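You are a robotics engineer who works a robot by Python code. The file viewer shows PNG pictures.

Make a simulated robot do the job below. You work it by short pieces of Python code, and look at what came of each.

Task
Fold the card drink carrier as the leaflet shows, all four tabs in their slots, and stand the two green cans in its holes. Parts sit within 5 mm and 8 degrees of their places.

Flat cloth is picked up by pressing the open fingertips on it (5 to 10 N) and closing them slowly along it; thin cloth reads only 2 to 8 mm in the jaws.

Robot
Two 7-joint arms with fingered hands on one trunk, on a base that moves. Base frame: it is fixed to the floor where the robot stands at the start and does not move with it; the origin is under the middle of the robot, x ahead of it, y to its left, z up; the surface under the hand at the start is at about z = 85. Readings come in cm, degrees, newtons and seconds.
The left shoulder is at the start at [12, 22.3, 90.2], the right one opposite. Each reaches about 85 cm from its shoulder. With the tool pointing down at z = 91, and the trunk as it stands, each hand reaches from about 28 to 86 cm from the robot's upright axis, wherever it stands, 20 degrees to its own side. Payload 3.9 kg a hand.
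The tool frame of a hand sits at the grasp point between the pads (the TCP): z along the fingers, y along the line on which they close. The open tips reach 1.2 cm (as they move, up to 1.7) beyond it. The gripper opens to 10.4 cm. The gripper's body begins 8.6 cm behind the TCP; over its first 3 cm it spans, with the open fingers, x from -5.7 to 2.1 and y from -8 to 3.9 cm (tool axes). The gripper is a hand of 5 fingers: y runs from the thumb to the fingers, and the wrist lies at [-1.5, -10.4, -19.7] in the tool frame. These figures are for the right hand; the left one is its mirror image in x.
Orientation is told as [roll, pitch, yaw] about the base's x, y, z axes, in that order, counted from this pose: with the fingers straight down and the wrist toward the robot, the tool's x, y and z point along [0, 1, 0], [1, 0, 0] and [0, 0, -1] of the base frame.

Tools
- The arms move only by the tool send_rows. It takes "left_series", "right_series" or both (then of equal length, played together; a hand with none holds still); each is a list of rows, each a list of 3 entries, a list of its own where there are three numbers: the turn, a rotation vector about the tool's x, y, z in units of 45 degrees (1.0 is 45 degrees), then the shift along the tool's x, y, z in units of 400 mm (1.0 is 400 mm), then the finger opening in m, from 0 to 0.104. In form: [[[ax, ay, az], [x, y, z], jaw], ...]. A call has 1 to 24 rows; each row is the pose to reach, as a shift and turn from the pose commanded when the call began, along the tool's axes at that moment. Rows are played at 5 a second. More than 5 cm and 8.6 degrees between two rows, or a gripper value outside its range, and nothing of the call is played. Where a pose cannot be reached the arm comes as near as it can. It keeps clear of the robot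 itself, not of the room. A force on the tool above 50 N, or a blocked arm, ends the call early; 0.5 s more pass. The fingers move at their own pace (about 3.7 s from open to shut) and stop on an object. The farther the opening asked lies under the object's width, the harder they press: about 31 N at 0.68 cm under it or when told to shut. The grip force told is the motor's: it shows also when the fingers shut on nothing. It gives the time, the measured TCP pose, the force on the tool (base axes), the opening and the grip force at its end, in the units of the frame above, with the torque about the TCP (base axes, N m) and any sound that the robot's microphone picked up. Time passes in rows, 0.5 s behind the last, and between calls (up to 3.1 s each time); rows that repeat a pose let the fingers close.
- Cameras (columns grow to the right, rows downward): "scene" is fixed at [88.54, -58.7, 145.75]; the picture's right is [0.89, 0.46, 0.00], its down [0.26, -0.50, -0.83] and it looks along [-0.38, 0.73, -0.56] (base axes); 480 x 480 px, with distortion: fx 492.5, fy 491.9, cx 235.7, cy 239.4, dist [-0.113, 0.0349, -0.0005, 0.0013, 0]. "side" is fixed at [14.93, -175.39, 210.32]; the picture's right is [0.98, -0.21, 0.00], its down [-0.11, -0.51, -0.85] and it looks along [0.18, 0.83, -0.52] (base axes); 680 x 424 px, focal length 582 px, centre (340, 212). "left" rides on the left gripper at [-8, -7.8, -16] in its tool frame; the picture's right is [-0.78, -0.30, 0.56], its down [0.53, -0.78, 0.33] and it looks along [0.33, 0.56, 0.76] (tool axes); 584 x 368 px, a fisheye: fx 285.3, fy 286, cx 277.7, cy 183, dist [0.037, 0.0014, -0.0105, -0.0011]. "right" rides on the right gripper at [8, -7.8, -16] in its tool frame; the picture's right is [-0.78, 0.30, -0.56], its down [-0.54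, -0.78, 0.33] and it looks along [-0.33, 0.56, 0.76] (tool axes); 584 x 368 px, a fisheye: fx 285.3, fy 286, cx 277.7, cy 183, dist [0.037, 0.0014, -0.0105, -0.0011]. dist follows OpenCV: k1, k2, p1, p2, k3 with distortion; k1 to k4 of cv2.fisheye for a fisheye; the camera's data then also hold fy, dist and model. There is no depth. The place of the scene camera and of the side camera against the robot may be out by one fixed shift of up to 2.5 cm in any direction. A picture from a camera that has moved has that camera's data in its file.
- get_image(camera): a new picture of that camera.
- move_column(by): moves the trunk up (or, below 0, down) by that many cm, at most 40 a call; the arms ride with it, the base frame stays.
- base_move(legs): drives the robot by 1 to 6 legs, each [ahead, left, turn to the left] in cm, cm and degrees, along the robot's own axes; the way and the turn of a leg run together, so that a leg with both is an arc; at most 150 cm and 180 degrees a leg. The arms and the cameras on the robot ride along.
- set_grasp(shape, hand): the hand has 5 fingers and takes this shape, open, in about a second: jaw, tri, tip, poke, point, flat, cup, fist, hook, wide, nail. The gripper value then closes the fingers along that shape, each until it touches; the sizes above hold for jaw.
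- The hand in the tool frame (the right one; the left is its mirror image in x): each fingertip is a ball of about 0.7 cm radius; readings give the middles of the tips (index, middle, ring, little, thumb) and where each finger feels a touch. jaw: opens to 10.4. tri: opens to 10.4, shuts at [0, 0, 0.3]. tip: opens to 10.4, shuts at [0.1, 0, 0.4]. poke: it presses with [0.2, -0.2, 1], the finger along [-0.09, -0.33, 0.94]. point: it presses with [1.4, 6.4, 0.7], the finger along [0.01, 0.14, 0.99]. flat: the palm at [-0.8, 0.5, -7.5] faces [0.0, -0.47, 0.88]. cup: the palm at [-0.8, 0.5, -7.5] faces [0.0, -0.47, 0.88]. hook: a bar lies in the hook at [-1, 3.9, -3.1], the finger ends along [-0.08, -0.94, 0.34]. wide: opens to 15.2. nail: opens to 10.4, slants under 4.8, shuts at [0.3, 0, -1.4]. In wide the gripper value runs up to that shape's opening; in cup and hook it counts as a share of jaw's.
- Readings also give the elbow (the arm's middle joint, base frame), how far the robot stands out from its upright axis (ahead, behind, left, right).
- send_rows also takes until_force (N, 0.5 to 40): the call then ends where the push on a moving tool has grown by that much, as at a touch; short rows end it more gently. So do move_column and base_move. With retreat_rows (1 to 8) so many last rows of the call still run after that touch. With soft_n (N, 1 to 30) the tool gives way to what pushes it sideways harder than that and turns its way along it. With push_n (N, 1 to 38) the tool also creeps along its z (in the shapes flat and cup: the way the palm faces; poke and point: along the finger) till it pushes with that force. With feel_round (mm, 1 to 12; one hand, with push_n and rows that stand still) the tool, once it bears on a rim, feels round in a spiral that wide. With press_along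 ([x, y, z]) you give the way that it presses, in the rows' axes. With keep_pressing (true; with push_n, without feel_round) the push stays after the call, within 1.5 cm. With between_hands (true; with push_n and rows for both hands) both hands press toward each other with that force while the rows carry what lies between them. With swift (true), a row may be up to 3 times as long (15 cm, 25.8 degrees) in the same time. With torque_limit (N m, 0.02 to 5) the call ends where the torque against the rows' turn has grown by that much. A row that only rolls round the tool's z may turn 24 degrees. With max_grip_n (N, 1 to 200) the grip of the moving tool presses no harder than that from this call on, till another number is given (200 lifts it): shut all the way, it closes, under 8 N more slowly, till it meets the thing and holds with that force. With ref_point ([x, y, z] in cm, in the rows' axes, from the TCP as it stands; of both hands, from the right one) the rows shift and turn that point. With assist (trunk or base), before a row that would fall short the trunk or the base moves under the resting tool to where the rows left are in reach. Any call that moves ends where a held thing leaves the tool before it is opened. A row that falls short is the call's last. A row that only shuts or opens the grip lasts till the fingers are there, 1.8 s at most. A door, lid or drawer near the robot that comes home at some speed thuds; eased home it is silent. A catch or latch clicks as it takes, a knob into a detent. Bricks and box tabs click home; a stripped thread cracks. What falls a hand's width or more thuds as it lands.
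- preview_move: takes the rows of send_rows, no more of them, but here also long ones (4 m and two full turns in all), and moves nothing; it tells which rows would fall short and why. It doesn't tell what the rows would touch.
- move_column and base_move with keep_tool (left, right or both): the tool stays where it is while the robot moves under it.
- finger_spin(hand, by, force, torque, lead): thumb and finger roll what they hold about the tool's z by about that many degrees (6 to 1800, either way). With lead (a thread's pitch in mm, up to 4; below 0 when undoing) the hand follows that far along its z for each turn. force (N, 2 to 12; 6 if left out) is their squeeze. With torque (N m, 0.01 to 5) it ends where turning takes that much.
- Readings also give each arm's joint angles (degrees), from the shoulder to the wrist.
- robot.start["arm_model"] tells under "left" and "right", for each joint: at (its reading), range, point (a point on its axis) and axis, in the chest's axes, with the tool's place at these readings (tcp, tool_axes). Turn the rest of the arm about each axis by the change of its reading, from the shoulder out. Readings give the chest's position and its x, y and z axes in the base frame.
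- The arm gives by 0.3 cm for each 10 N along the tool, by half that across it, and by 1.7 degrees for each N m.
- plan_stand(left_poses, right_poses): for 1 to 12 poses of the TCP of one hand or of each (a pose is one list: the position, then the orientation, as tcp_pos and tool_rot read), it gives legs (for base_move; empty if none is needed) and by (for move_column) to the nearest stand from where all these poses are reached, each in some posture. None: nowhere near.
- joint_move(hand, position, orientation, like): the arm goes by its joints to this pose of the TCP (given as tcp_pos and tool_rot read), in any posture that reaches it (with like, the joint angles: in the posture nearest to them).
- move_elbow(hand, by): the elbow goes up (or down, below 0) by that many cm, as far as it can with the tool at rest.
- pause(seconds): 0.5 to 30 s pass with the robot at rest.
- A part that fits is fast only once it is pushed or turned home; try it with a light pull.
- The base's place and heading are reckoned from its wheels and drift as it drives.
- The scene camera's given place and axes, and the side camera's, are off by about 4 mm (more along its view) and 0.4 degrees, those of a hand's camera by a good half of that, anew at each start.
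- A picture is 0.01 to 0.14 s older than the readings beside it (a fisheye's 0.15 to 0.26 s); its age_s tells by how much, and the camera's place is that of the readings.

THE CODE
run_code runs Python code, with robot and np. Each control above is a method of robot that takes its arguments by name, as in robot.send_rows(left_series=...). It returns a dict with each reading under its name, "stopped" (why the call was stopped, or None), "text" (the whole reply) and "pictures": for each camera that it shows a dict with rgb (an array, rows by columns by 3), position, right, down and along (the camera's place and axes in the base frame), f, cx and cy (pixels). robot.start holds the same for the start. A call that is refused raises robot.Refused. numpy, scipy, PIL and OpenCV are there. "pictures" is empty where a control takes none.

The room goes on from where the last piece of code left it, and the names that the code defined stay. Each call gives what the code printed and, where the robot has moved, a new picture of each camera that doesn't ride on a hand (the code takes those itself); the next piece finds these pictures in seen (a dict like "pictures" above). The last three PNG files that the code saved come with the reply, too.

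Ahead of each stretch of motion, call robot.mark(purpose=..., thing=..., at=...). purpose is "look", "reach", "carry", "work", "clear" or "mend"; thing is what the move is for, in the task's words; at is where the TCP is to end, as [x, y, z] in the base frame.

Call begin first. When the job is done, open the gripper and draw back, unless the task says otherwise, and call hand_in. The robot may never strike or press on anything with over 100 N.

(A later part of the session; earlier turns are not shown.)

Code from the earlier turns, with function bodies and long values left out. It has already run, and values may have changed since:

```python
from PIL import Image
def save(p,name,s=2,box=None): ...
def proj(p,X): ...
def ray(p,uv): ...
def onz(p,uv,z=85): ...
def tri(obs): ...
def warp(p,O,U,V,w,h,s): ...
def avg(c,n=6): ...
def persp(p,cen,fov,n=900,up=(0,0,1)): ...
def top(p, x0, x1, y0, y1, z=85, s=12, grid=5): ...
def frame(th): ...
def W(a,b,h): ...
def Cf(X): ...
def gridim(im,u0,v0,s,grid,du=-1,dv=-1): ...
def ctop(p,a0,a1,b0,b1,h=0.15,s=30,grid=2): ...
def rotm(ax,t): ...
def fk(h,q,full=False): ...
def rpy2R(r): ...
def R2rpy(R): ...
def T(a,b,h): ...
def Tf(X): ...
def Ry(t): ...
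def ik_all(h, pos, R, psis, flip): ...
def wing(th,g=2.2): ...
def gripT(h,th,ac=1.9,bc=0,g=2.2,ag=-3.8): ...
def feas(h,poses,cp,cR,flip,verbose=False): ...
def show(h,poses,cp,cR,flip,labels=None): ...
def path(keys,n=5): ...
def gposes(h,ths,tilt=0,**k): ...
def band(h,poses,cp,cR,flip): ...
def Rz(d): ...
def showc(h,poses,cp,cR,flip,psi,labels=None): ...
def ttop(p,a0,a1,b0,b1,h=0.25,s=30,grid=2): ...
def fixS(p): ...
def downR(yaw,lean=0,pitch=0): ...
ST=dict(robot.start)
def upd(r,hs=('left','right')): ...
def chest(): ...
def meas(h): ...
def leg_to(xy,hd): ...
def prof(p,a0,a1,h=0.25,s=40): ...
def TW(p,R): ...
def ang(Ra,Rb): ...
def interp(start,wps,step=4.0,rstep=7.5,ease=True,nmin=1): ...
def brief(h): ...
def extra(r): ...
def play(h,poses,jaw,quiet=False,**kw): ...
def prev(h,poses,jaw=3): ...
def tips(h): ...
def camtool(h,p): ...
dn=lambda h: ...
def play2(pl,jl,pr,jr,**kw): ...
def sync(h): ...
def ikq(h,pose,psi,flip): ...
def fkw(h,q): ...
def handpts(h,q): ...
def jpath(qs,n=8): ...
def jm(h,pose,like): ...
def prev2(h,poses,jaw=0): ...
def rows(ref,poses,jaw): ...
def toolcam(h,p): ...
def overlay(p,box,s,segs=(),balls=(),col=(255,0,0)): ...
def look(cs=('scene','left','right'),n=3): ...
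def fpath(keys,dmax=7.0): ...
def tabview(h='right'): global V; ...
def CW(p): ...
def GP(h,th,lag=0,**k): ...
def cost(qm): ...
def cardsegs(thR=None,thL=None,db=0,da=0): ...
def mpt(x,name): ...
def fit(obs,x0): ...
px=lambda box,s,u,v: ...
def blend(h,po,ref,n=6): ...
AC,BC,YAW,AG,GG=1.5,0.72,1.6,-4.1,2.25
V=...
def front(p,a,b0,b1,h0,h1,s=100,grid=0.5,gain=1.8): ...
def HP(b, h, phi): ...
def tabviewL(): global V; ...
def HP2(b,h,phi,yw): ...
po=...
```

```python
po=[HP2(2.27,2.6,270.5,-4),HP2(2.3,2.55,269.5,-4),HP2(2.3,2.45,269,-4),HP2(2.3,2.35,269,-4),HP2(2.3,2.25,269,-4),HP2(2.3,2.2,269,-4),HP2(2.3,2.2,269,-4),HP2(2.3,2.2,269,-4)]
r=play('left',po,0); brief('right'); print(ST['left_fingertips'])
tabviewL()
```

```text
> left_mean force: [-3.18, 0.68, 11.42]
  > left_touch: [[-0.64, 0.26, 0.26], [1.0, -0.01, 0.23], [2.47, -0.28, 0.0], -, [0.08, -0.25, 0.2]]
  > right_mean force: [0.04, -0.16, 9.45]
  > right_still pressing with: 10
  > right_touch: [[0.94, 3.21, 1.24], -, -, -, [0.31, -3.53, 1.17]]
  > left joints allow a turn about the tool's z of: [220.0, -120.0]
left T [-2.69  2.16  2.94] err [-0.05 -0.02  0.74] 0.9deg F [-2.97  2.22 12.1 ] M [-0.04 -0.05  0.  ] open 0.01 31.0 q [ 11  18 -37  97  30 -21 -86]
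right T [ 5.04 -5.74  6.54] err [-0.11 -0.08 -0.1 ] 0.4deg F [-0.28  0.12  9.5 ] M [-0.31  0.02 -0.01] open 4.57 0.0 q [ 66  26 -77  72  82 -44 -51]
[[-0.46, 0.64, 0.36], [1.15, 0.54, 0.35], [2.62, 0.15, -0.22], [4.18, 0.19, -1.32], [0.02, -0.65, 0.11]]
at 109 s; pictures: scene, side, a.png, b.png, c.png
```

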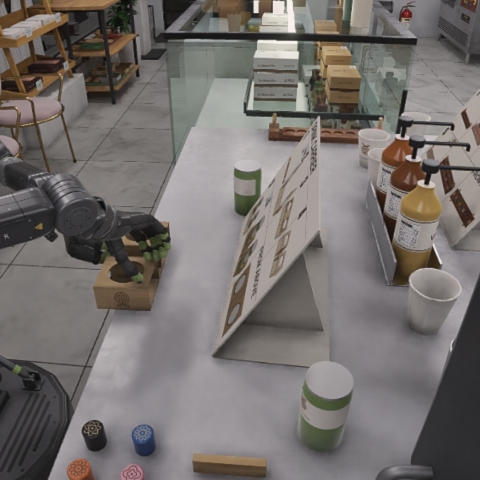

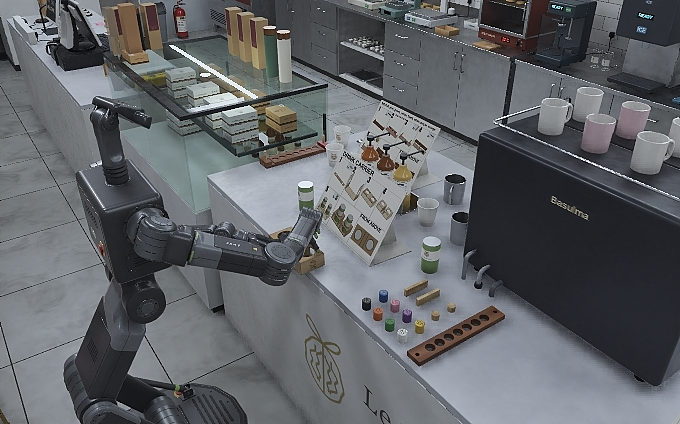

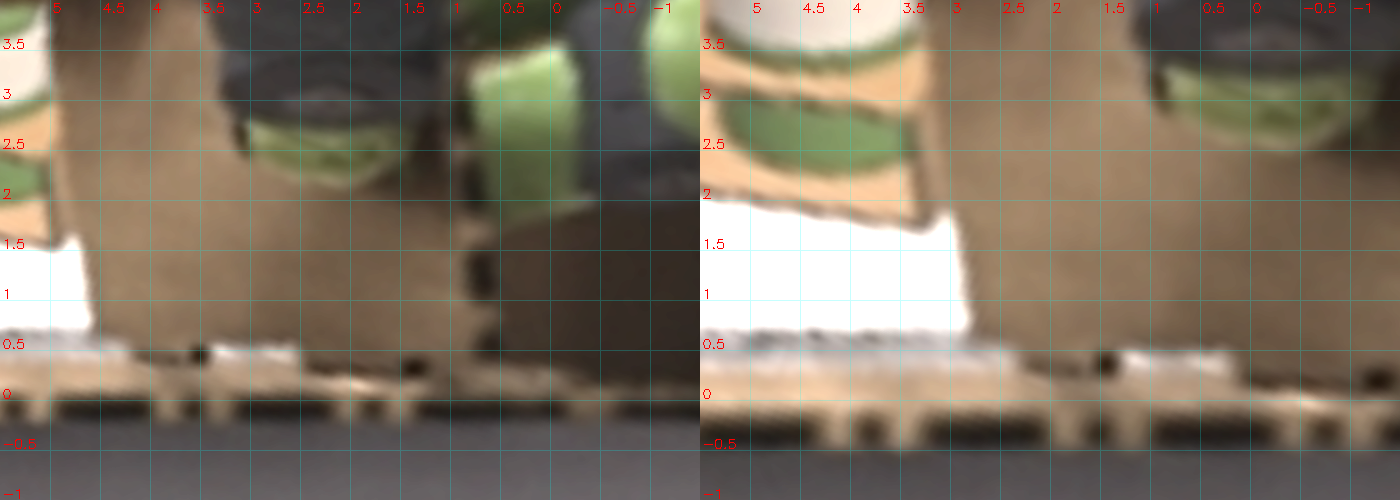

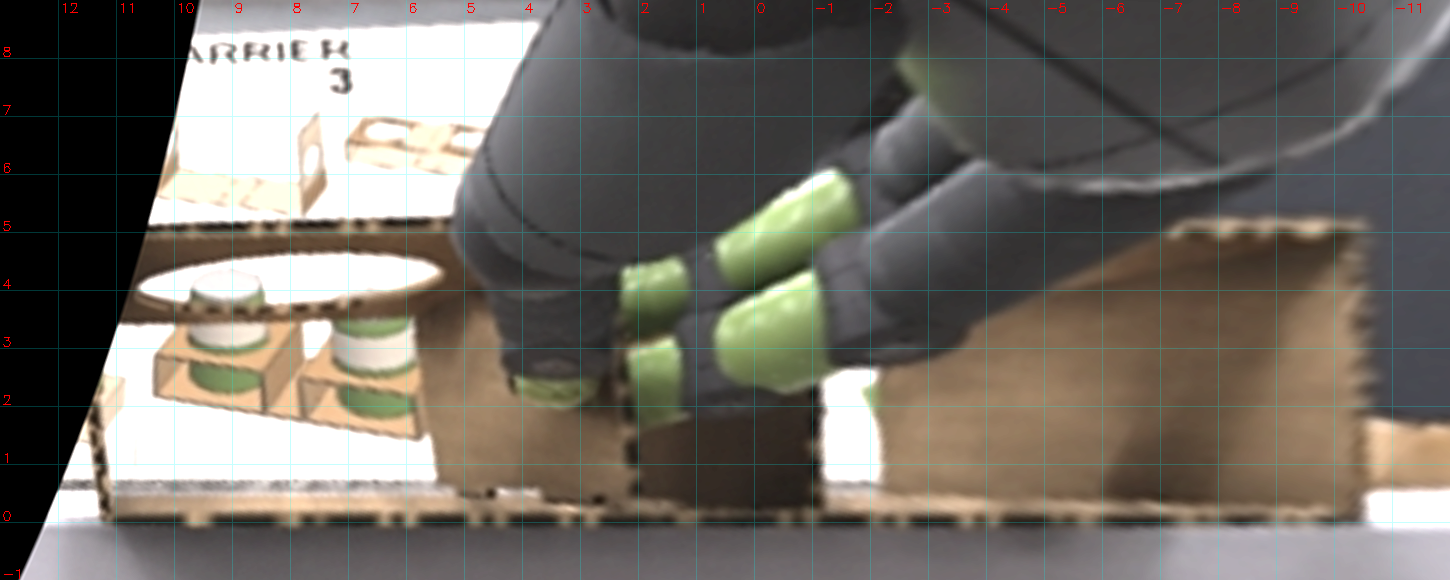

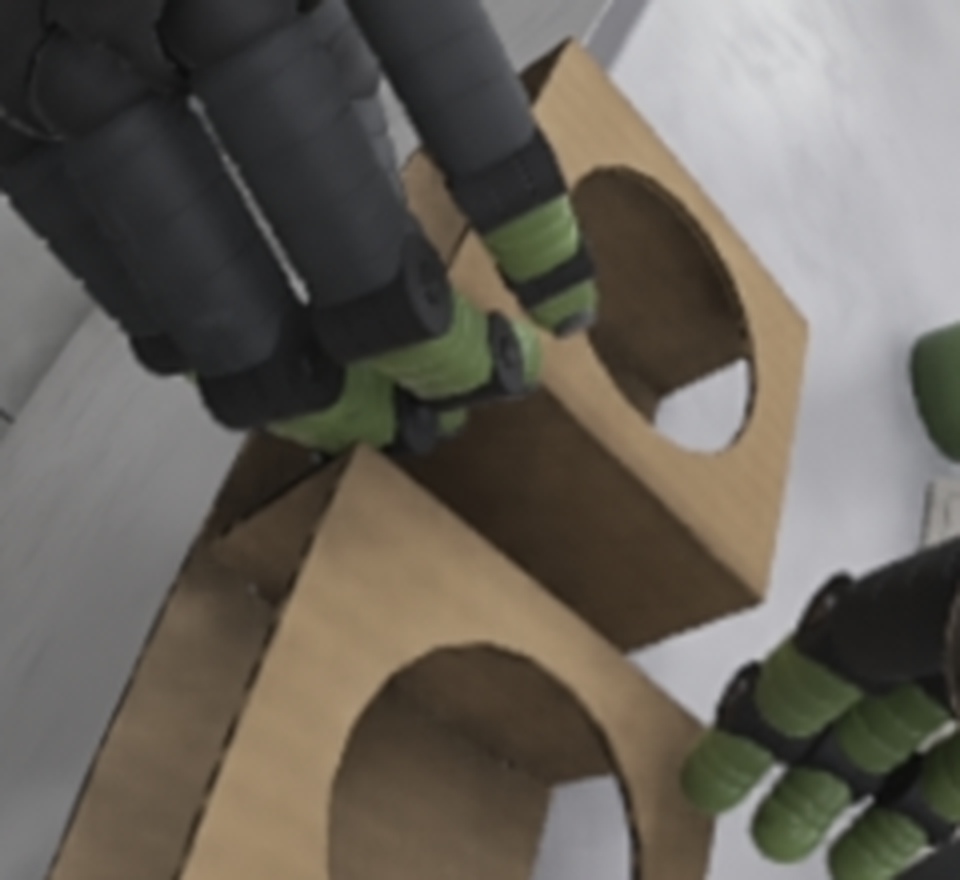

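```python
VG=V
robot.mark(purpose='mend',thing='left tabs of the card drink carrier',at=HP2(2.2,2.7,272,-4)[0].tolist())
po=[HP2(2.3,2.7,269,-4),HP2(2.3,3.15,269.5,-4),HP2(2.27,3.4,271.5,-4),HP2(2.25,3.5,273,-4)]
r=play('left',po,0); brief('right'); print(ST['left_fingertips'])
tabviewL(); VH=V
Image.fromarray(np.vstack([front(v['left'],AC-2.7,0,5.5,-0.5,1.7,250,0.5,2.2) for v in(VG,VH)])).save('a.png')
```

```text
> left_touch: [[-0.63, 0.24, 0.34], [1.02, 0.04, 0.22], [2.41, -0.41, -0.1], -, [-0.02, -0.3, 0.19]]
  > right_still pressing with: 10
  > right_touch: [[1.01, 3.2, 1.14], -, -, -, [0.31, -3.55, 1.12]]
  > left joints allow a turn about the tool's z of: [220.0, -110.0]
left T [-2.87  2.13  3.75] err [-0.22 -0.    0.25] 0.2deg F [-0.8  1.2 -1.1] M [-0.13  0.01  0.02] open 0.01 30.9 q [ 10  16 -34 100  26 -28 -87]
right T [ 5.24 -5.63  6.57] err [ 0.09  0.03 -0.07] 0.3deg F [-0.79 -0.86 10.3 ] M [-0.35  0.03 -0.05] open 4.72 0.0 q [ 66  26 -77  72  82 -44 -51]
[[-0.62, 0.58, 0.32], [1.15, 0.54, 0.35], [2.62, 0.15, -0.22], [4.18, 0.19, -1.32], [0.02, -0.65, 0.11]]
at 110 s; pictures: scene, side, b.png, c.png, a.png
```

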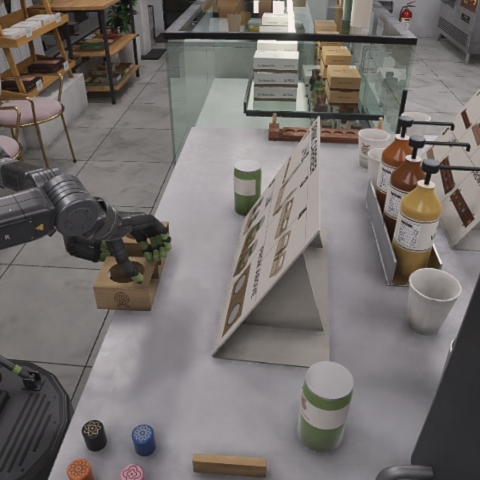

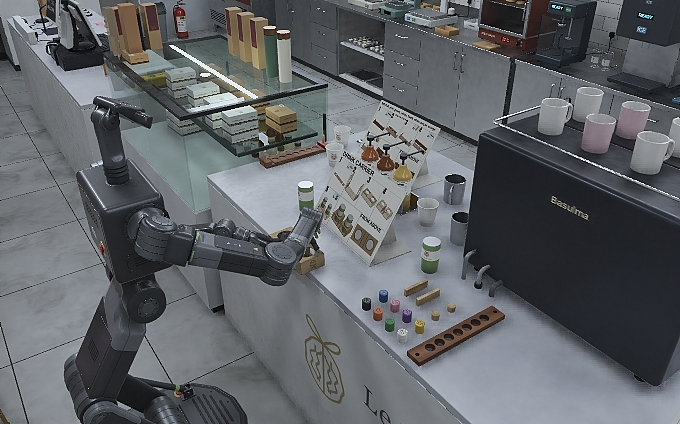

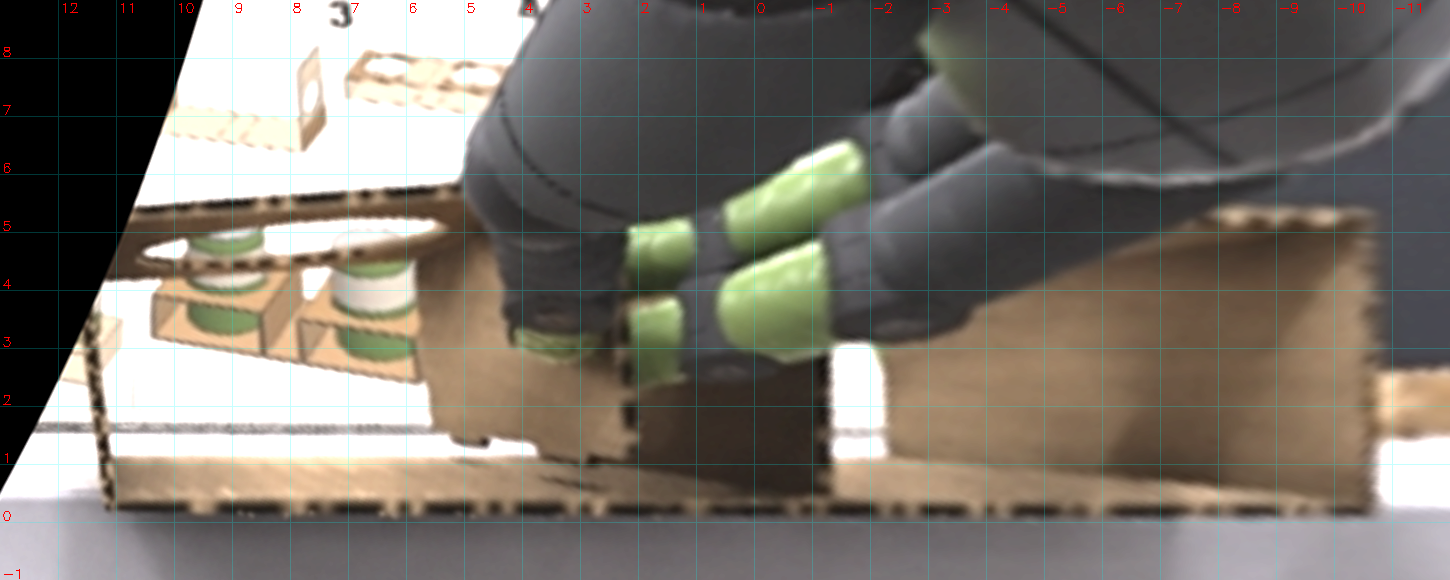

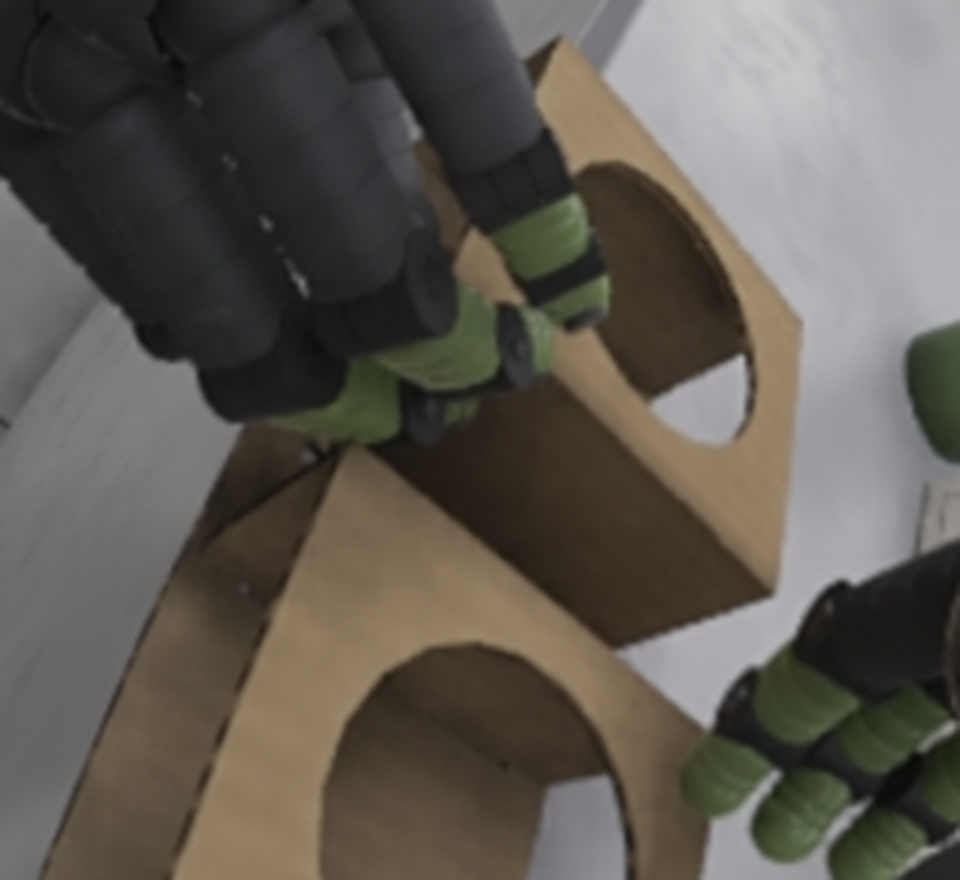

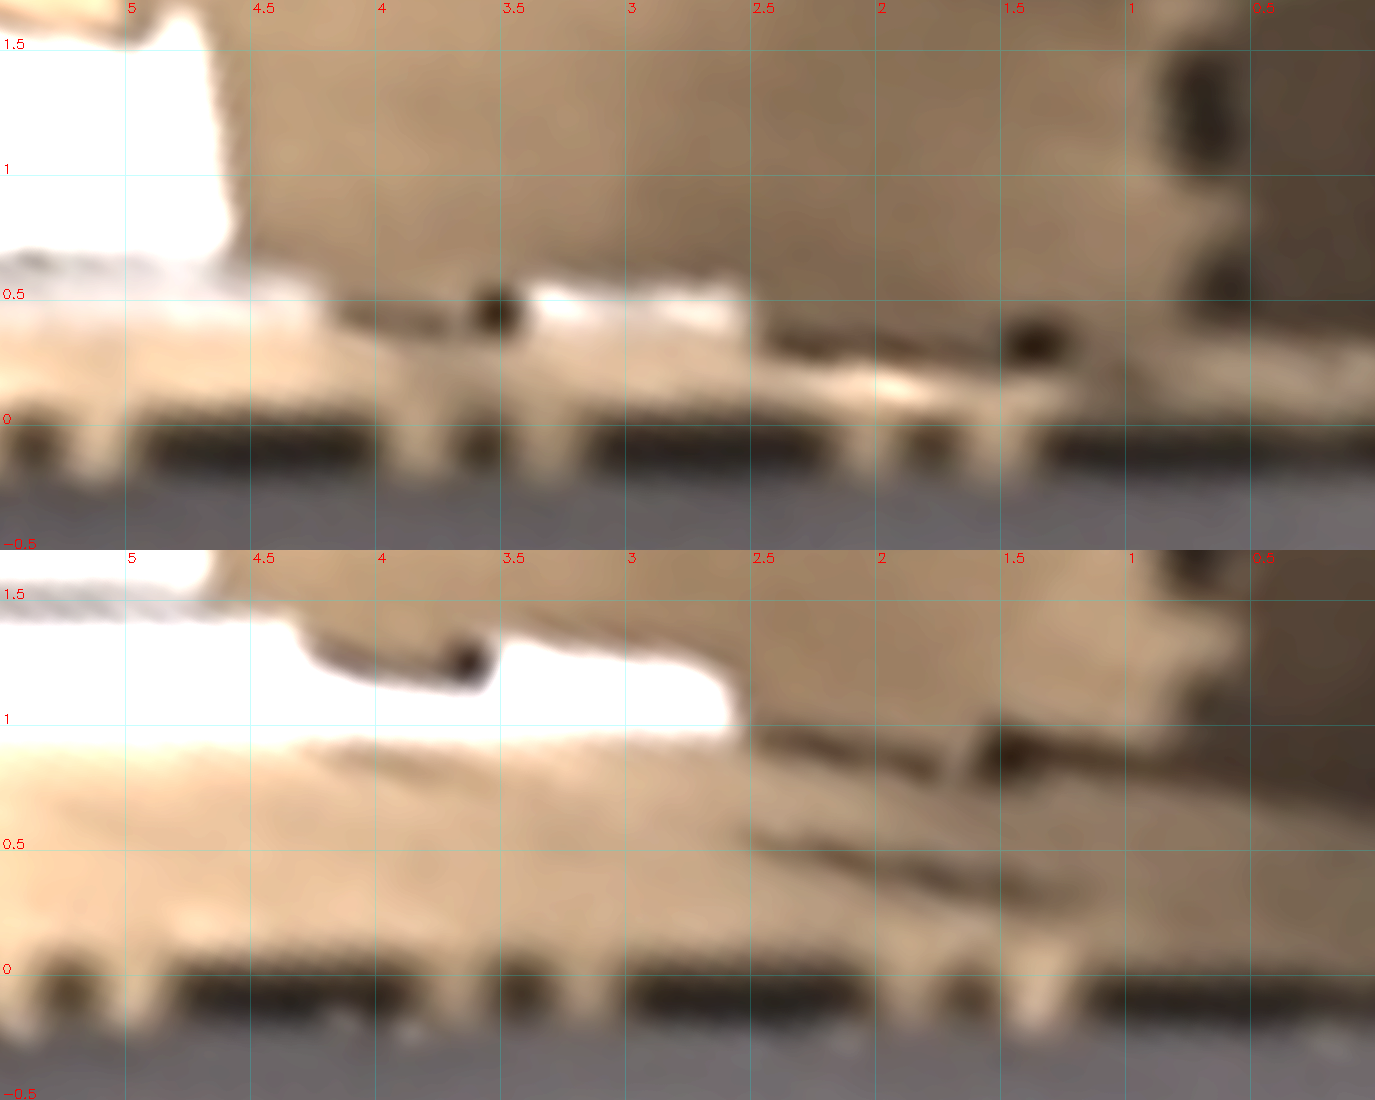

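```python
po=[HP2(2.25,h,273,-4) for h in(3.3,3.12,2.98,2.85,2.72,2.6,2.5,2.5,2.5)]
r=play('left',po,0); brief('right'); print(ST['left_fingertips'])
tabviewL(); VI=V
Image.fromarray(np.vstack([front(v['left'],AC-2.7,0,5.5,-0.5,1.7,250,0.5,2.2) for v in(VH,VI)])).save('a.png')
```

```text
> left_mean force: [-3.12, 0.92, 7.3]
  > left_touch: [[-0.57, 0.2, 0.33], [1.0, 0.02, 0.27], [2.44, -0.22, -0.14], -, [0.03, -0.23, 0.29]]
  > right_mean force: [0.66, 0.13, 9.79]
  > right_still pressing with: 10
  > right_touch: [[1.05, 3.14, 1.18], -, -, -, [0.28, -3.51, 1.27]]
  > left joints allow a turn about the tool's z of: [220.0, -110.0]
left T [-2.81  2.16  3.08] err [-0.17  0.03  0.58] 0.7deg F [-2.39  2.31  6.6 ] M [-0.08 -0.02  0.01] open 0.01 31.0 q [ 10  16 -35  99  26 -26 -87]
right T [ 5.22 -5.64  6.62] err [ 0.07  0.01 -0.02] 0.2deg F [ 0.49 -0.64  9.8 ] M [-0.1   0.04 -0.01] open 4.57 0.1 q [ 66  26 -77  72  82 -44 -51]
[[-0.62, 0.58, 0.32], [0.94, 0.54, 0.38], [2.62, 0.15, -0.22], [4.18, 0.19, -1.32], [0.02, -0.65, 0.11]]
at 112 s; pictures: scene, side, b.png, c.png, a.png
```

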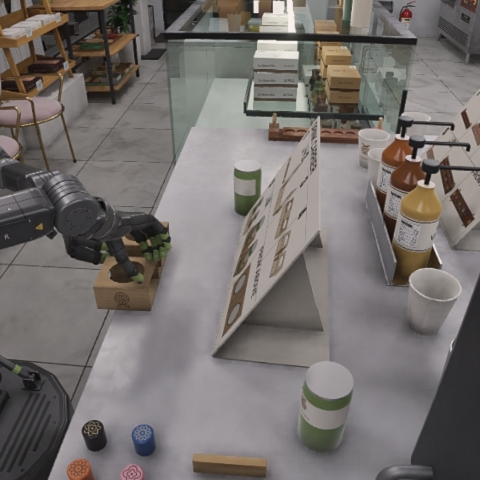

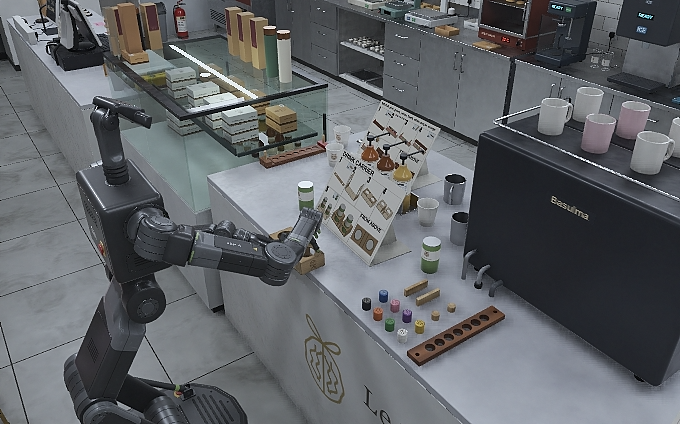

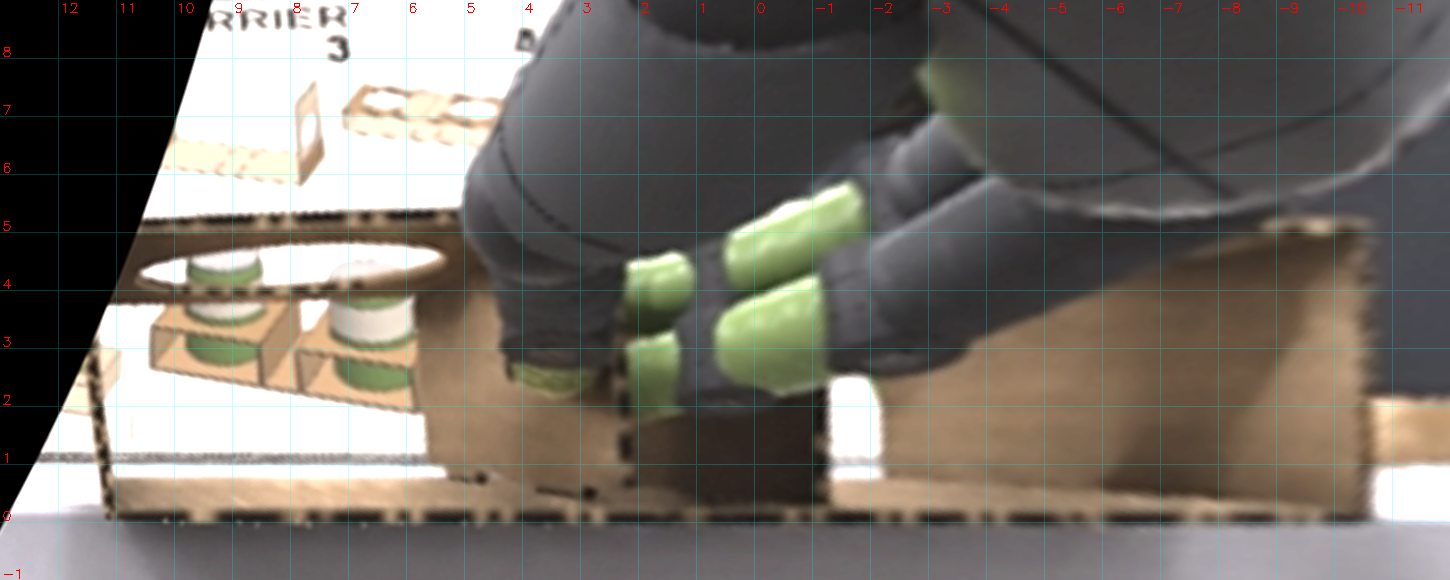

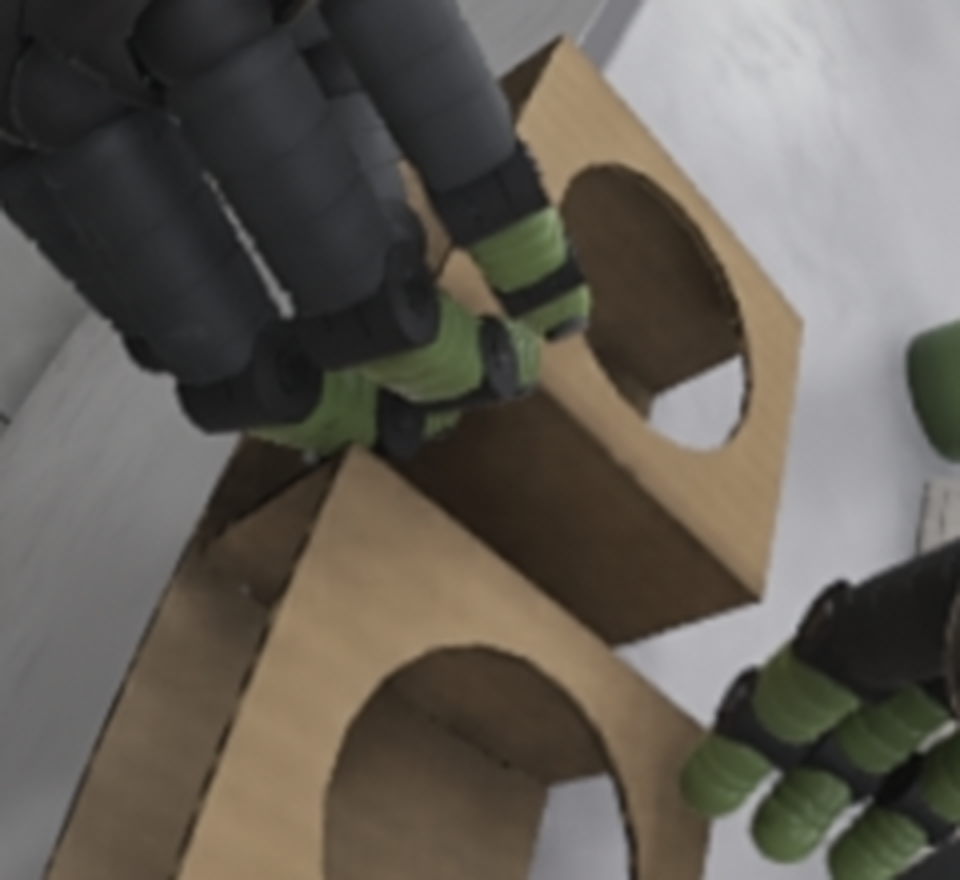

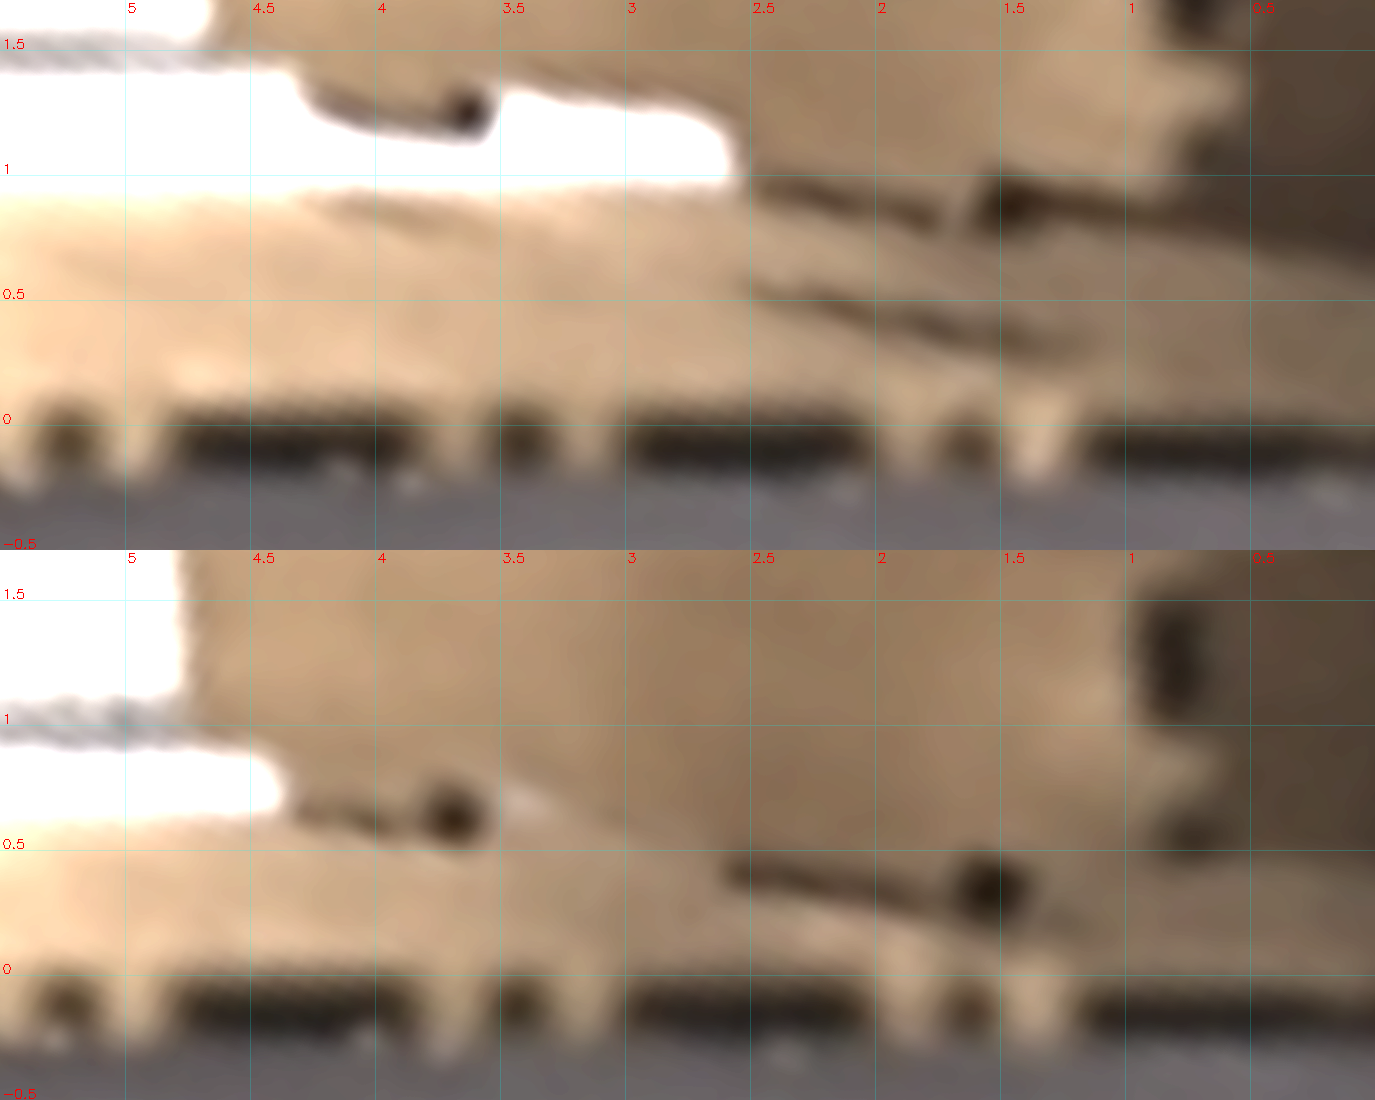

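```python
po=[HP2(2.25,2.95,273,-4),HP2(2.24,3.2,272.5,-4),HP2(2.22,3.22,271,-4),HP2(2.2,3.2,270.3,-4),HP2(2.2,3.12,270.3,-4)]
r=play('left',po,0); brief('right')
tabviewL(); VJ=V
Image.fromarray(np.vstack([front(v['left'],AC-2.7,0,5.5,-0.3,1.2,250,0.5,2.2) for v in(VG,VJ,VI)])).save('a.png')
```

```text
> left_touch: [[-0.61, 0.24, 0.29], [0.96, 0.03, 0.28], [2.38, -0.25, -0.11], -, [-0.01, -0.18, 0.17]]
  > right_still pressing with: 10
  > right_touch: [[1.05, 3.12, 1.21], -, -, -, [0.26, -3.51, 1.21]]
  > left joints allow a turn about the tool's z of: [220.0, -110.0]
left T [-2.67  2.08  3.13] err [-0.03 -0.    0.01] 0.2deg F [-1.84  0.77  1.1 ] M [-0.05 -0.04 -0.03] open 0.01 30.7 q [ 10  17 -35  99  28 -24 -87]
right T [ 5.22 -5.66  6.59] err [ 0.07 -0.01 -0.05] 0.2deg F [-0.74  0.31  9.5 ] M [0.01 0.04 0.1 ] open 4.6 0.0 q [ 66  26 -77  72  83 -44 -51]
at 114 s; pictures: scene, side, b.png, c.png, a.png
```

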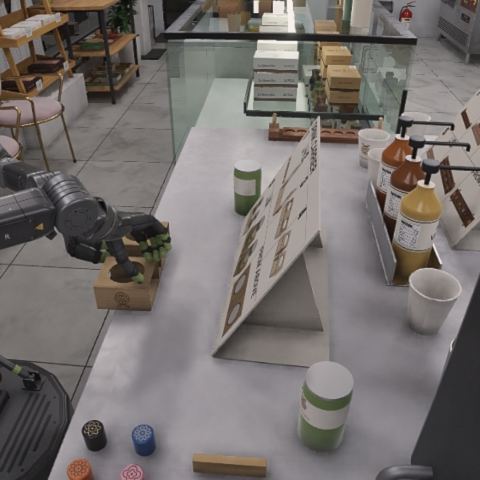

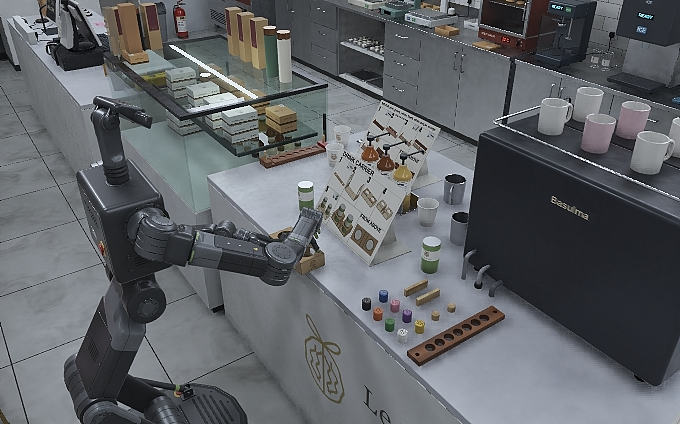

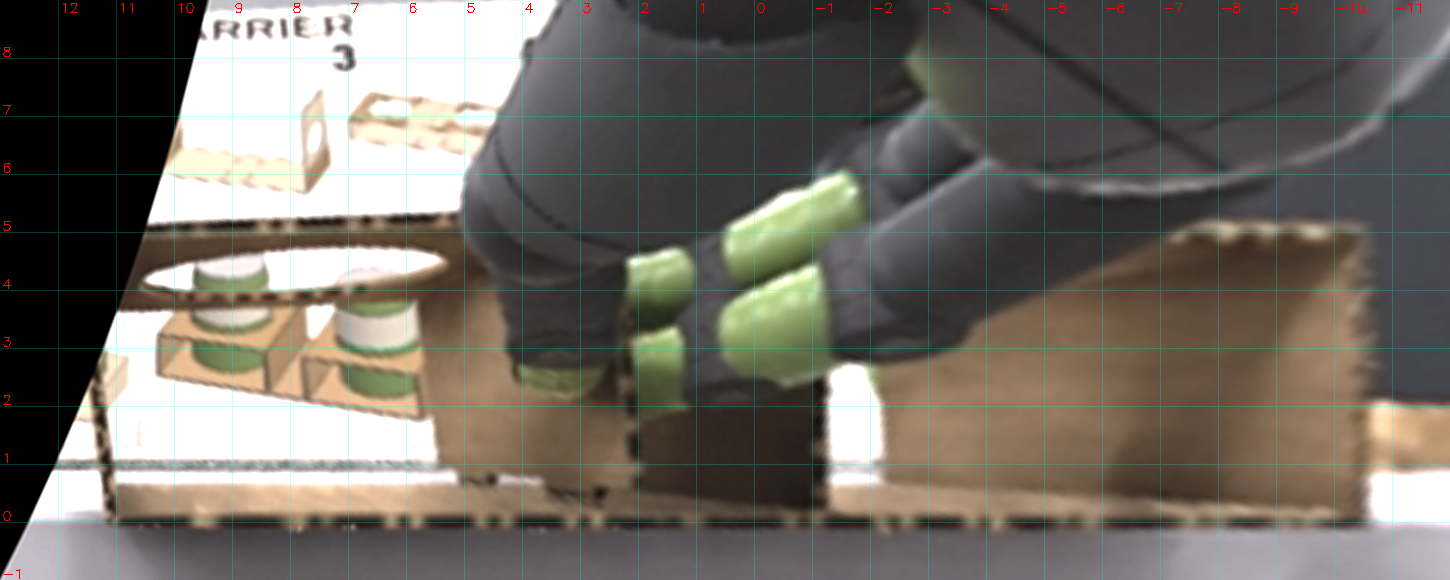

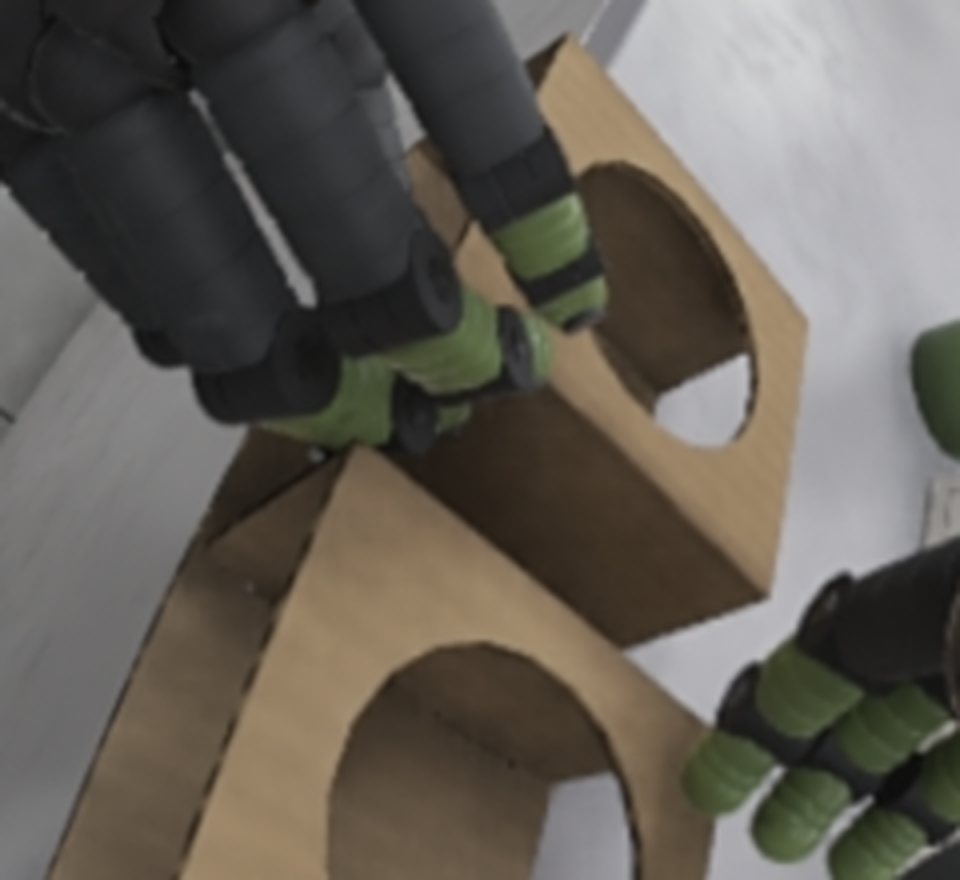

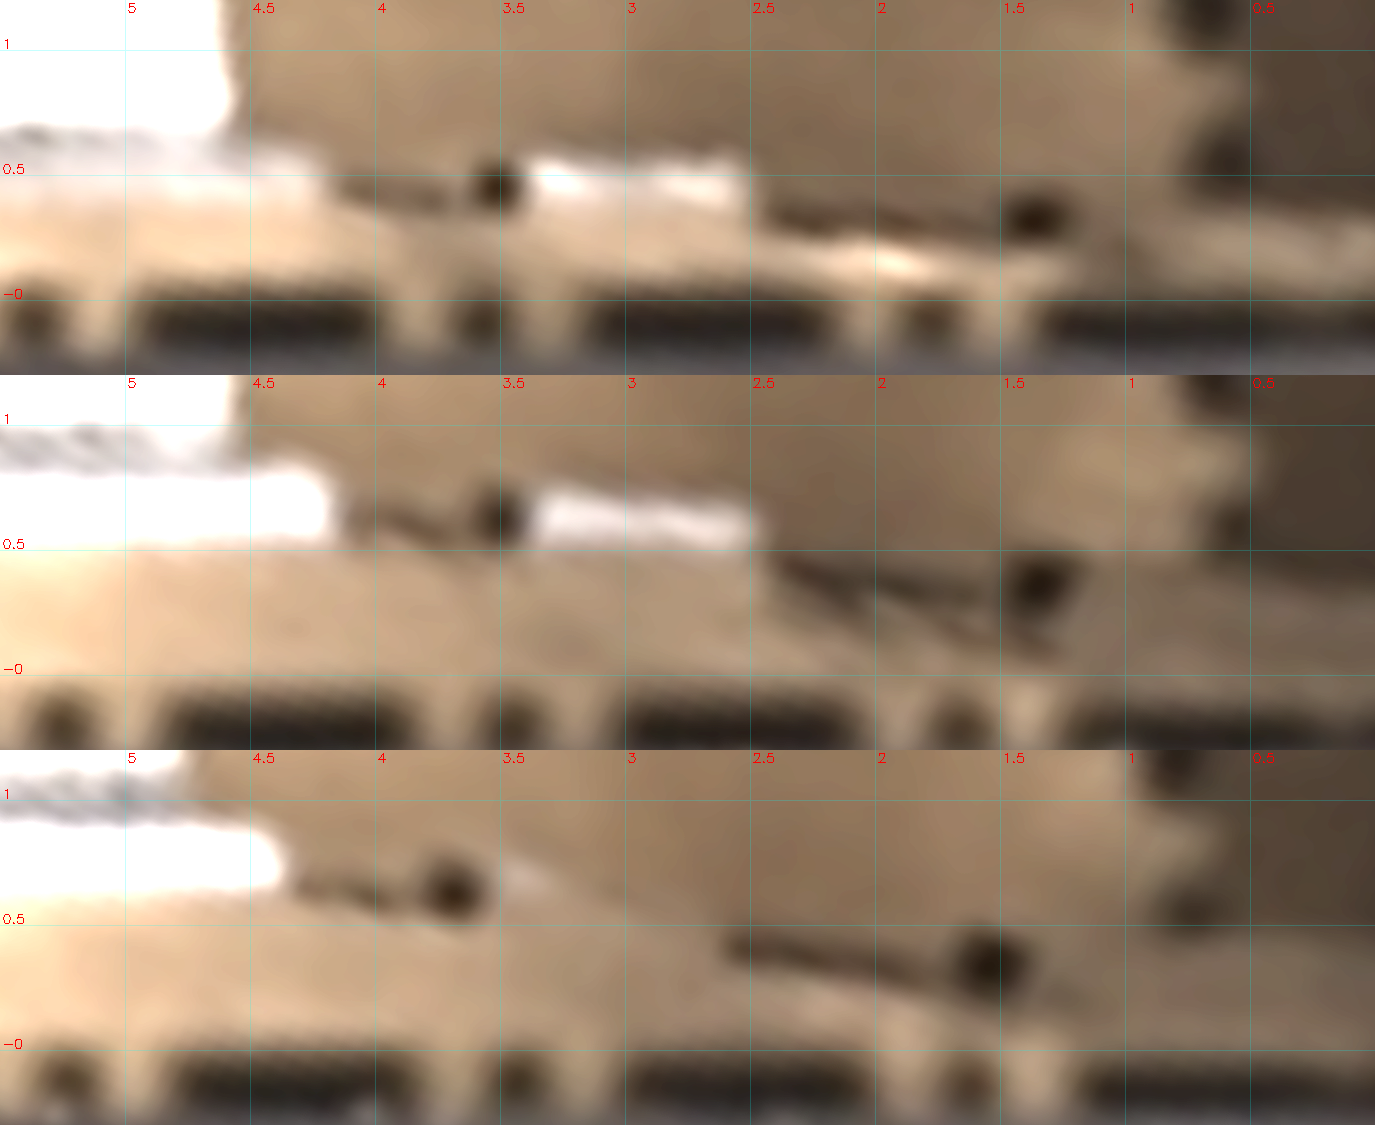

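```python
po=[HP2(2.24,h,270.5,-4) for h in(3.12,3.0,2.88,2.75,2.62,2.5,2.42,2.42,2.42)]
r=play('left',po,0); brief('right')
tabviewL(); VK=V
Image.fromarray(np.vstack([front(v['left'],AC-2.7,0,5.5,-0.3,1.2,250,0.5,2.2) for v in(VG,VK,VI)])).save('a.png')
```

```text
> left_mean force: [-0.39, -0.29, 6.32]
  > left_touch: [[-0.73, 0.2, 0.36], [0.97, 0.0, 0.29], [2.52, -0.24, -0.15], -, [-0.04, -0.19, 0.21]]
  > right_mean force: [1.19, 0.44, 9.34]
  > right_still pressing with: 10
  > right_touch: [[1.06, 3.12, 1.16], -, -, -, [0.33, -3.41, 1.19]]
  > left joints allow a turn about the tool's z of: [220.0, -110.0]
  > heard: click, click
left T [-2.7   1.94  2.79] err [-0.06 -0.19  0.37] 0.5deg F [-0.66  0.49  5.7 ] M [-0.02 -0.06 -0.05] open 0.01 31.3 q [ 10  17 -36  98  29 -23 -87]
right T [ 5.25 -5.69  6.61] err [ 0.11 -0.03 -0.03] 0.2deg F [ 0.57 -0.46  9.3 ] M [-0.16  0.    0.  ] open 4.62 0.0 q [ 66  26 -77  72  83 -44 -51]
at 116 s; pictures: scene, side, b.png, c.png, a.png
```

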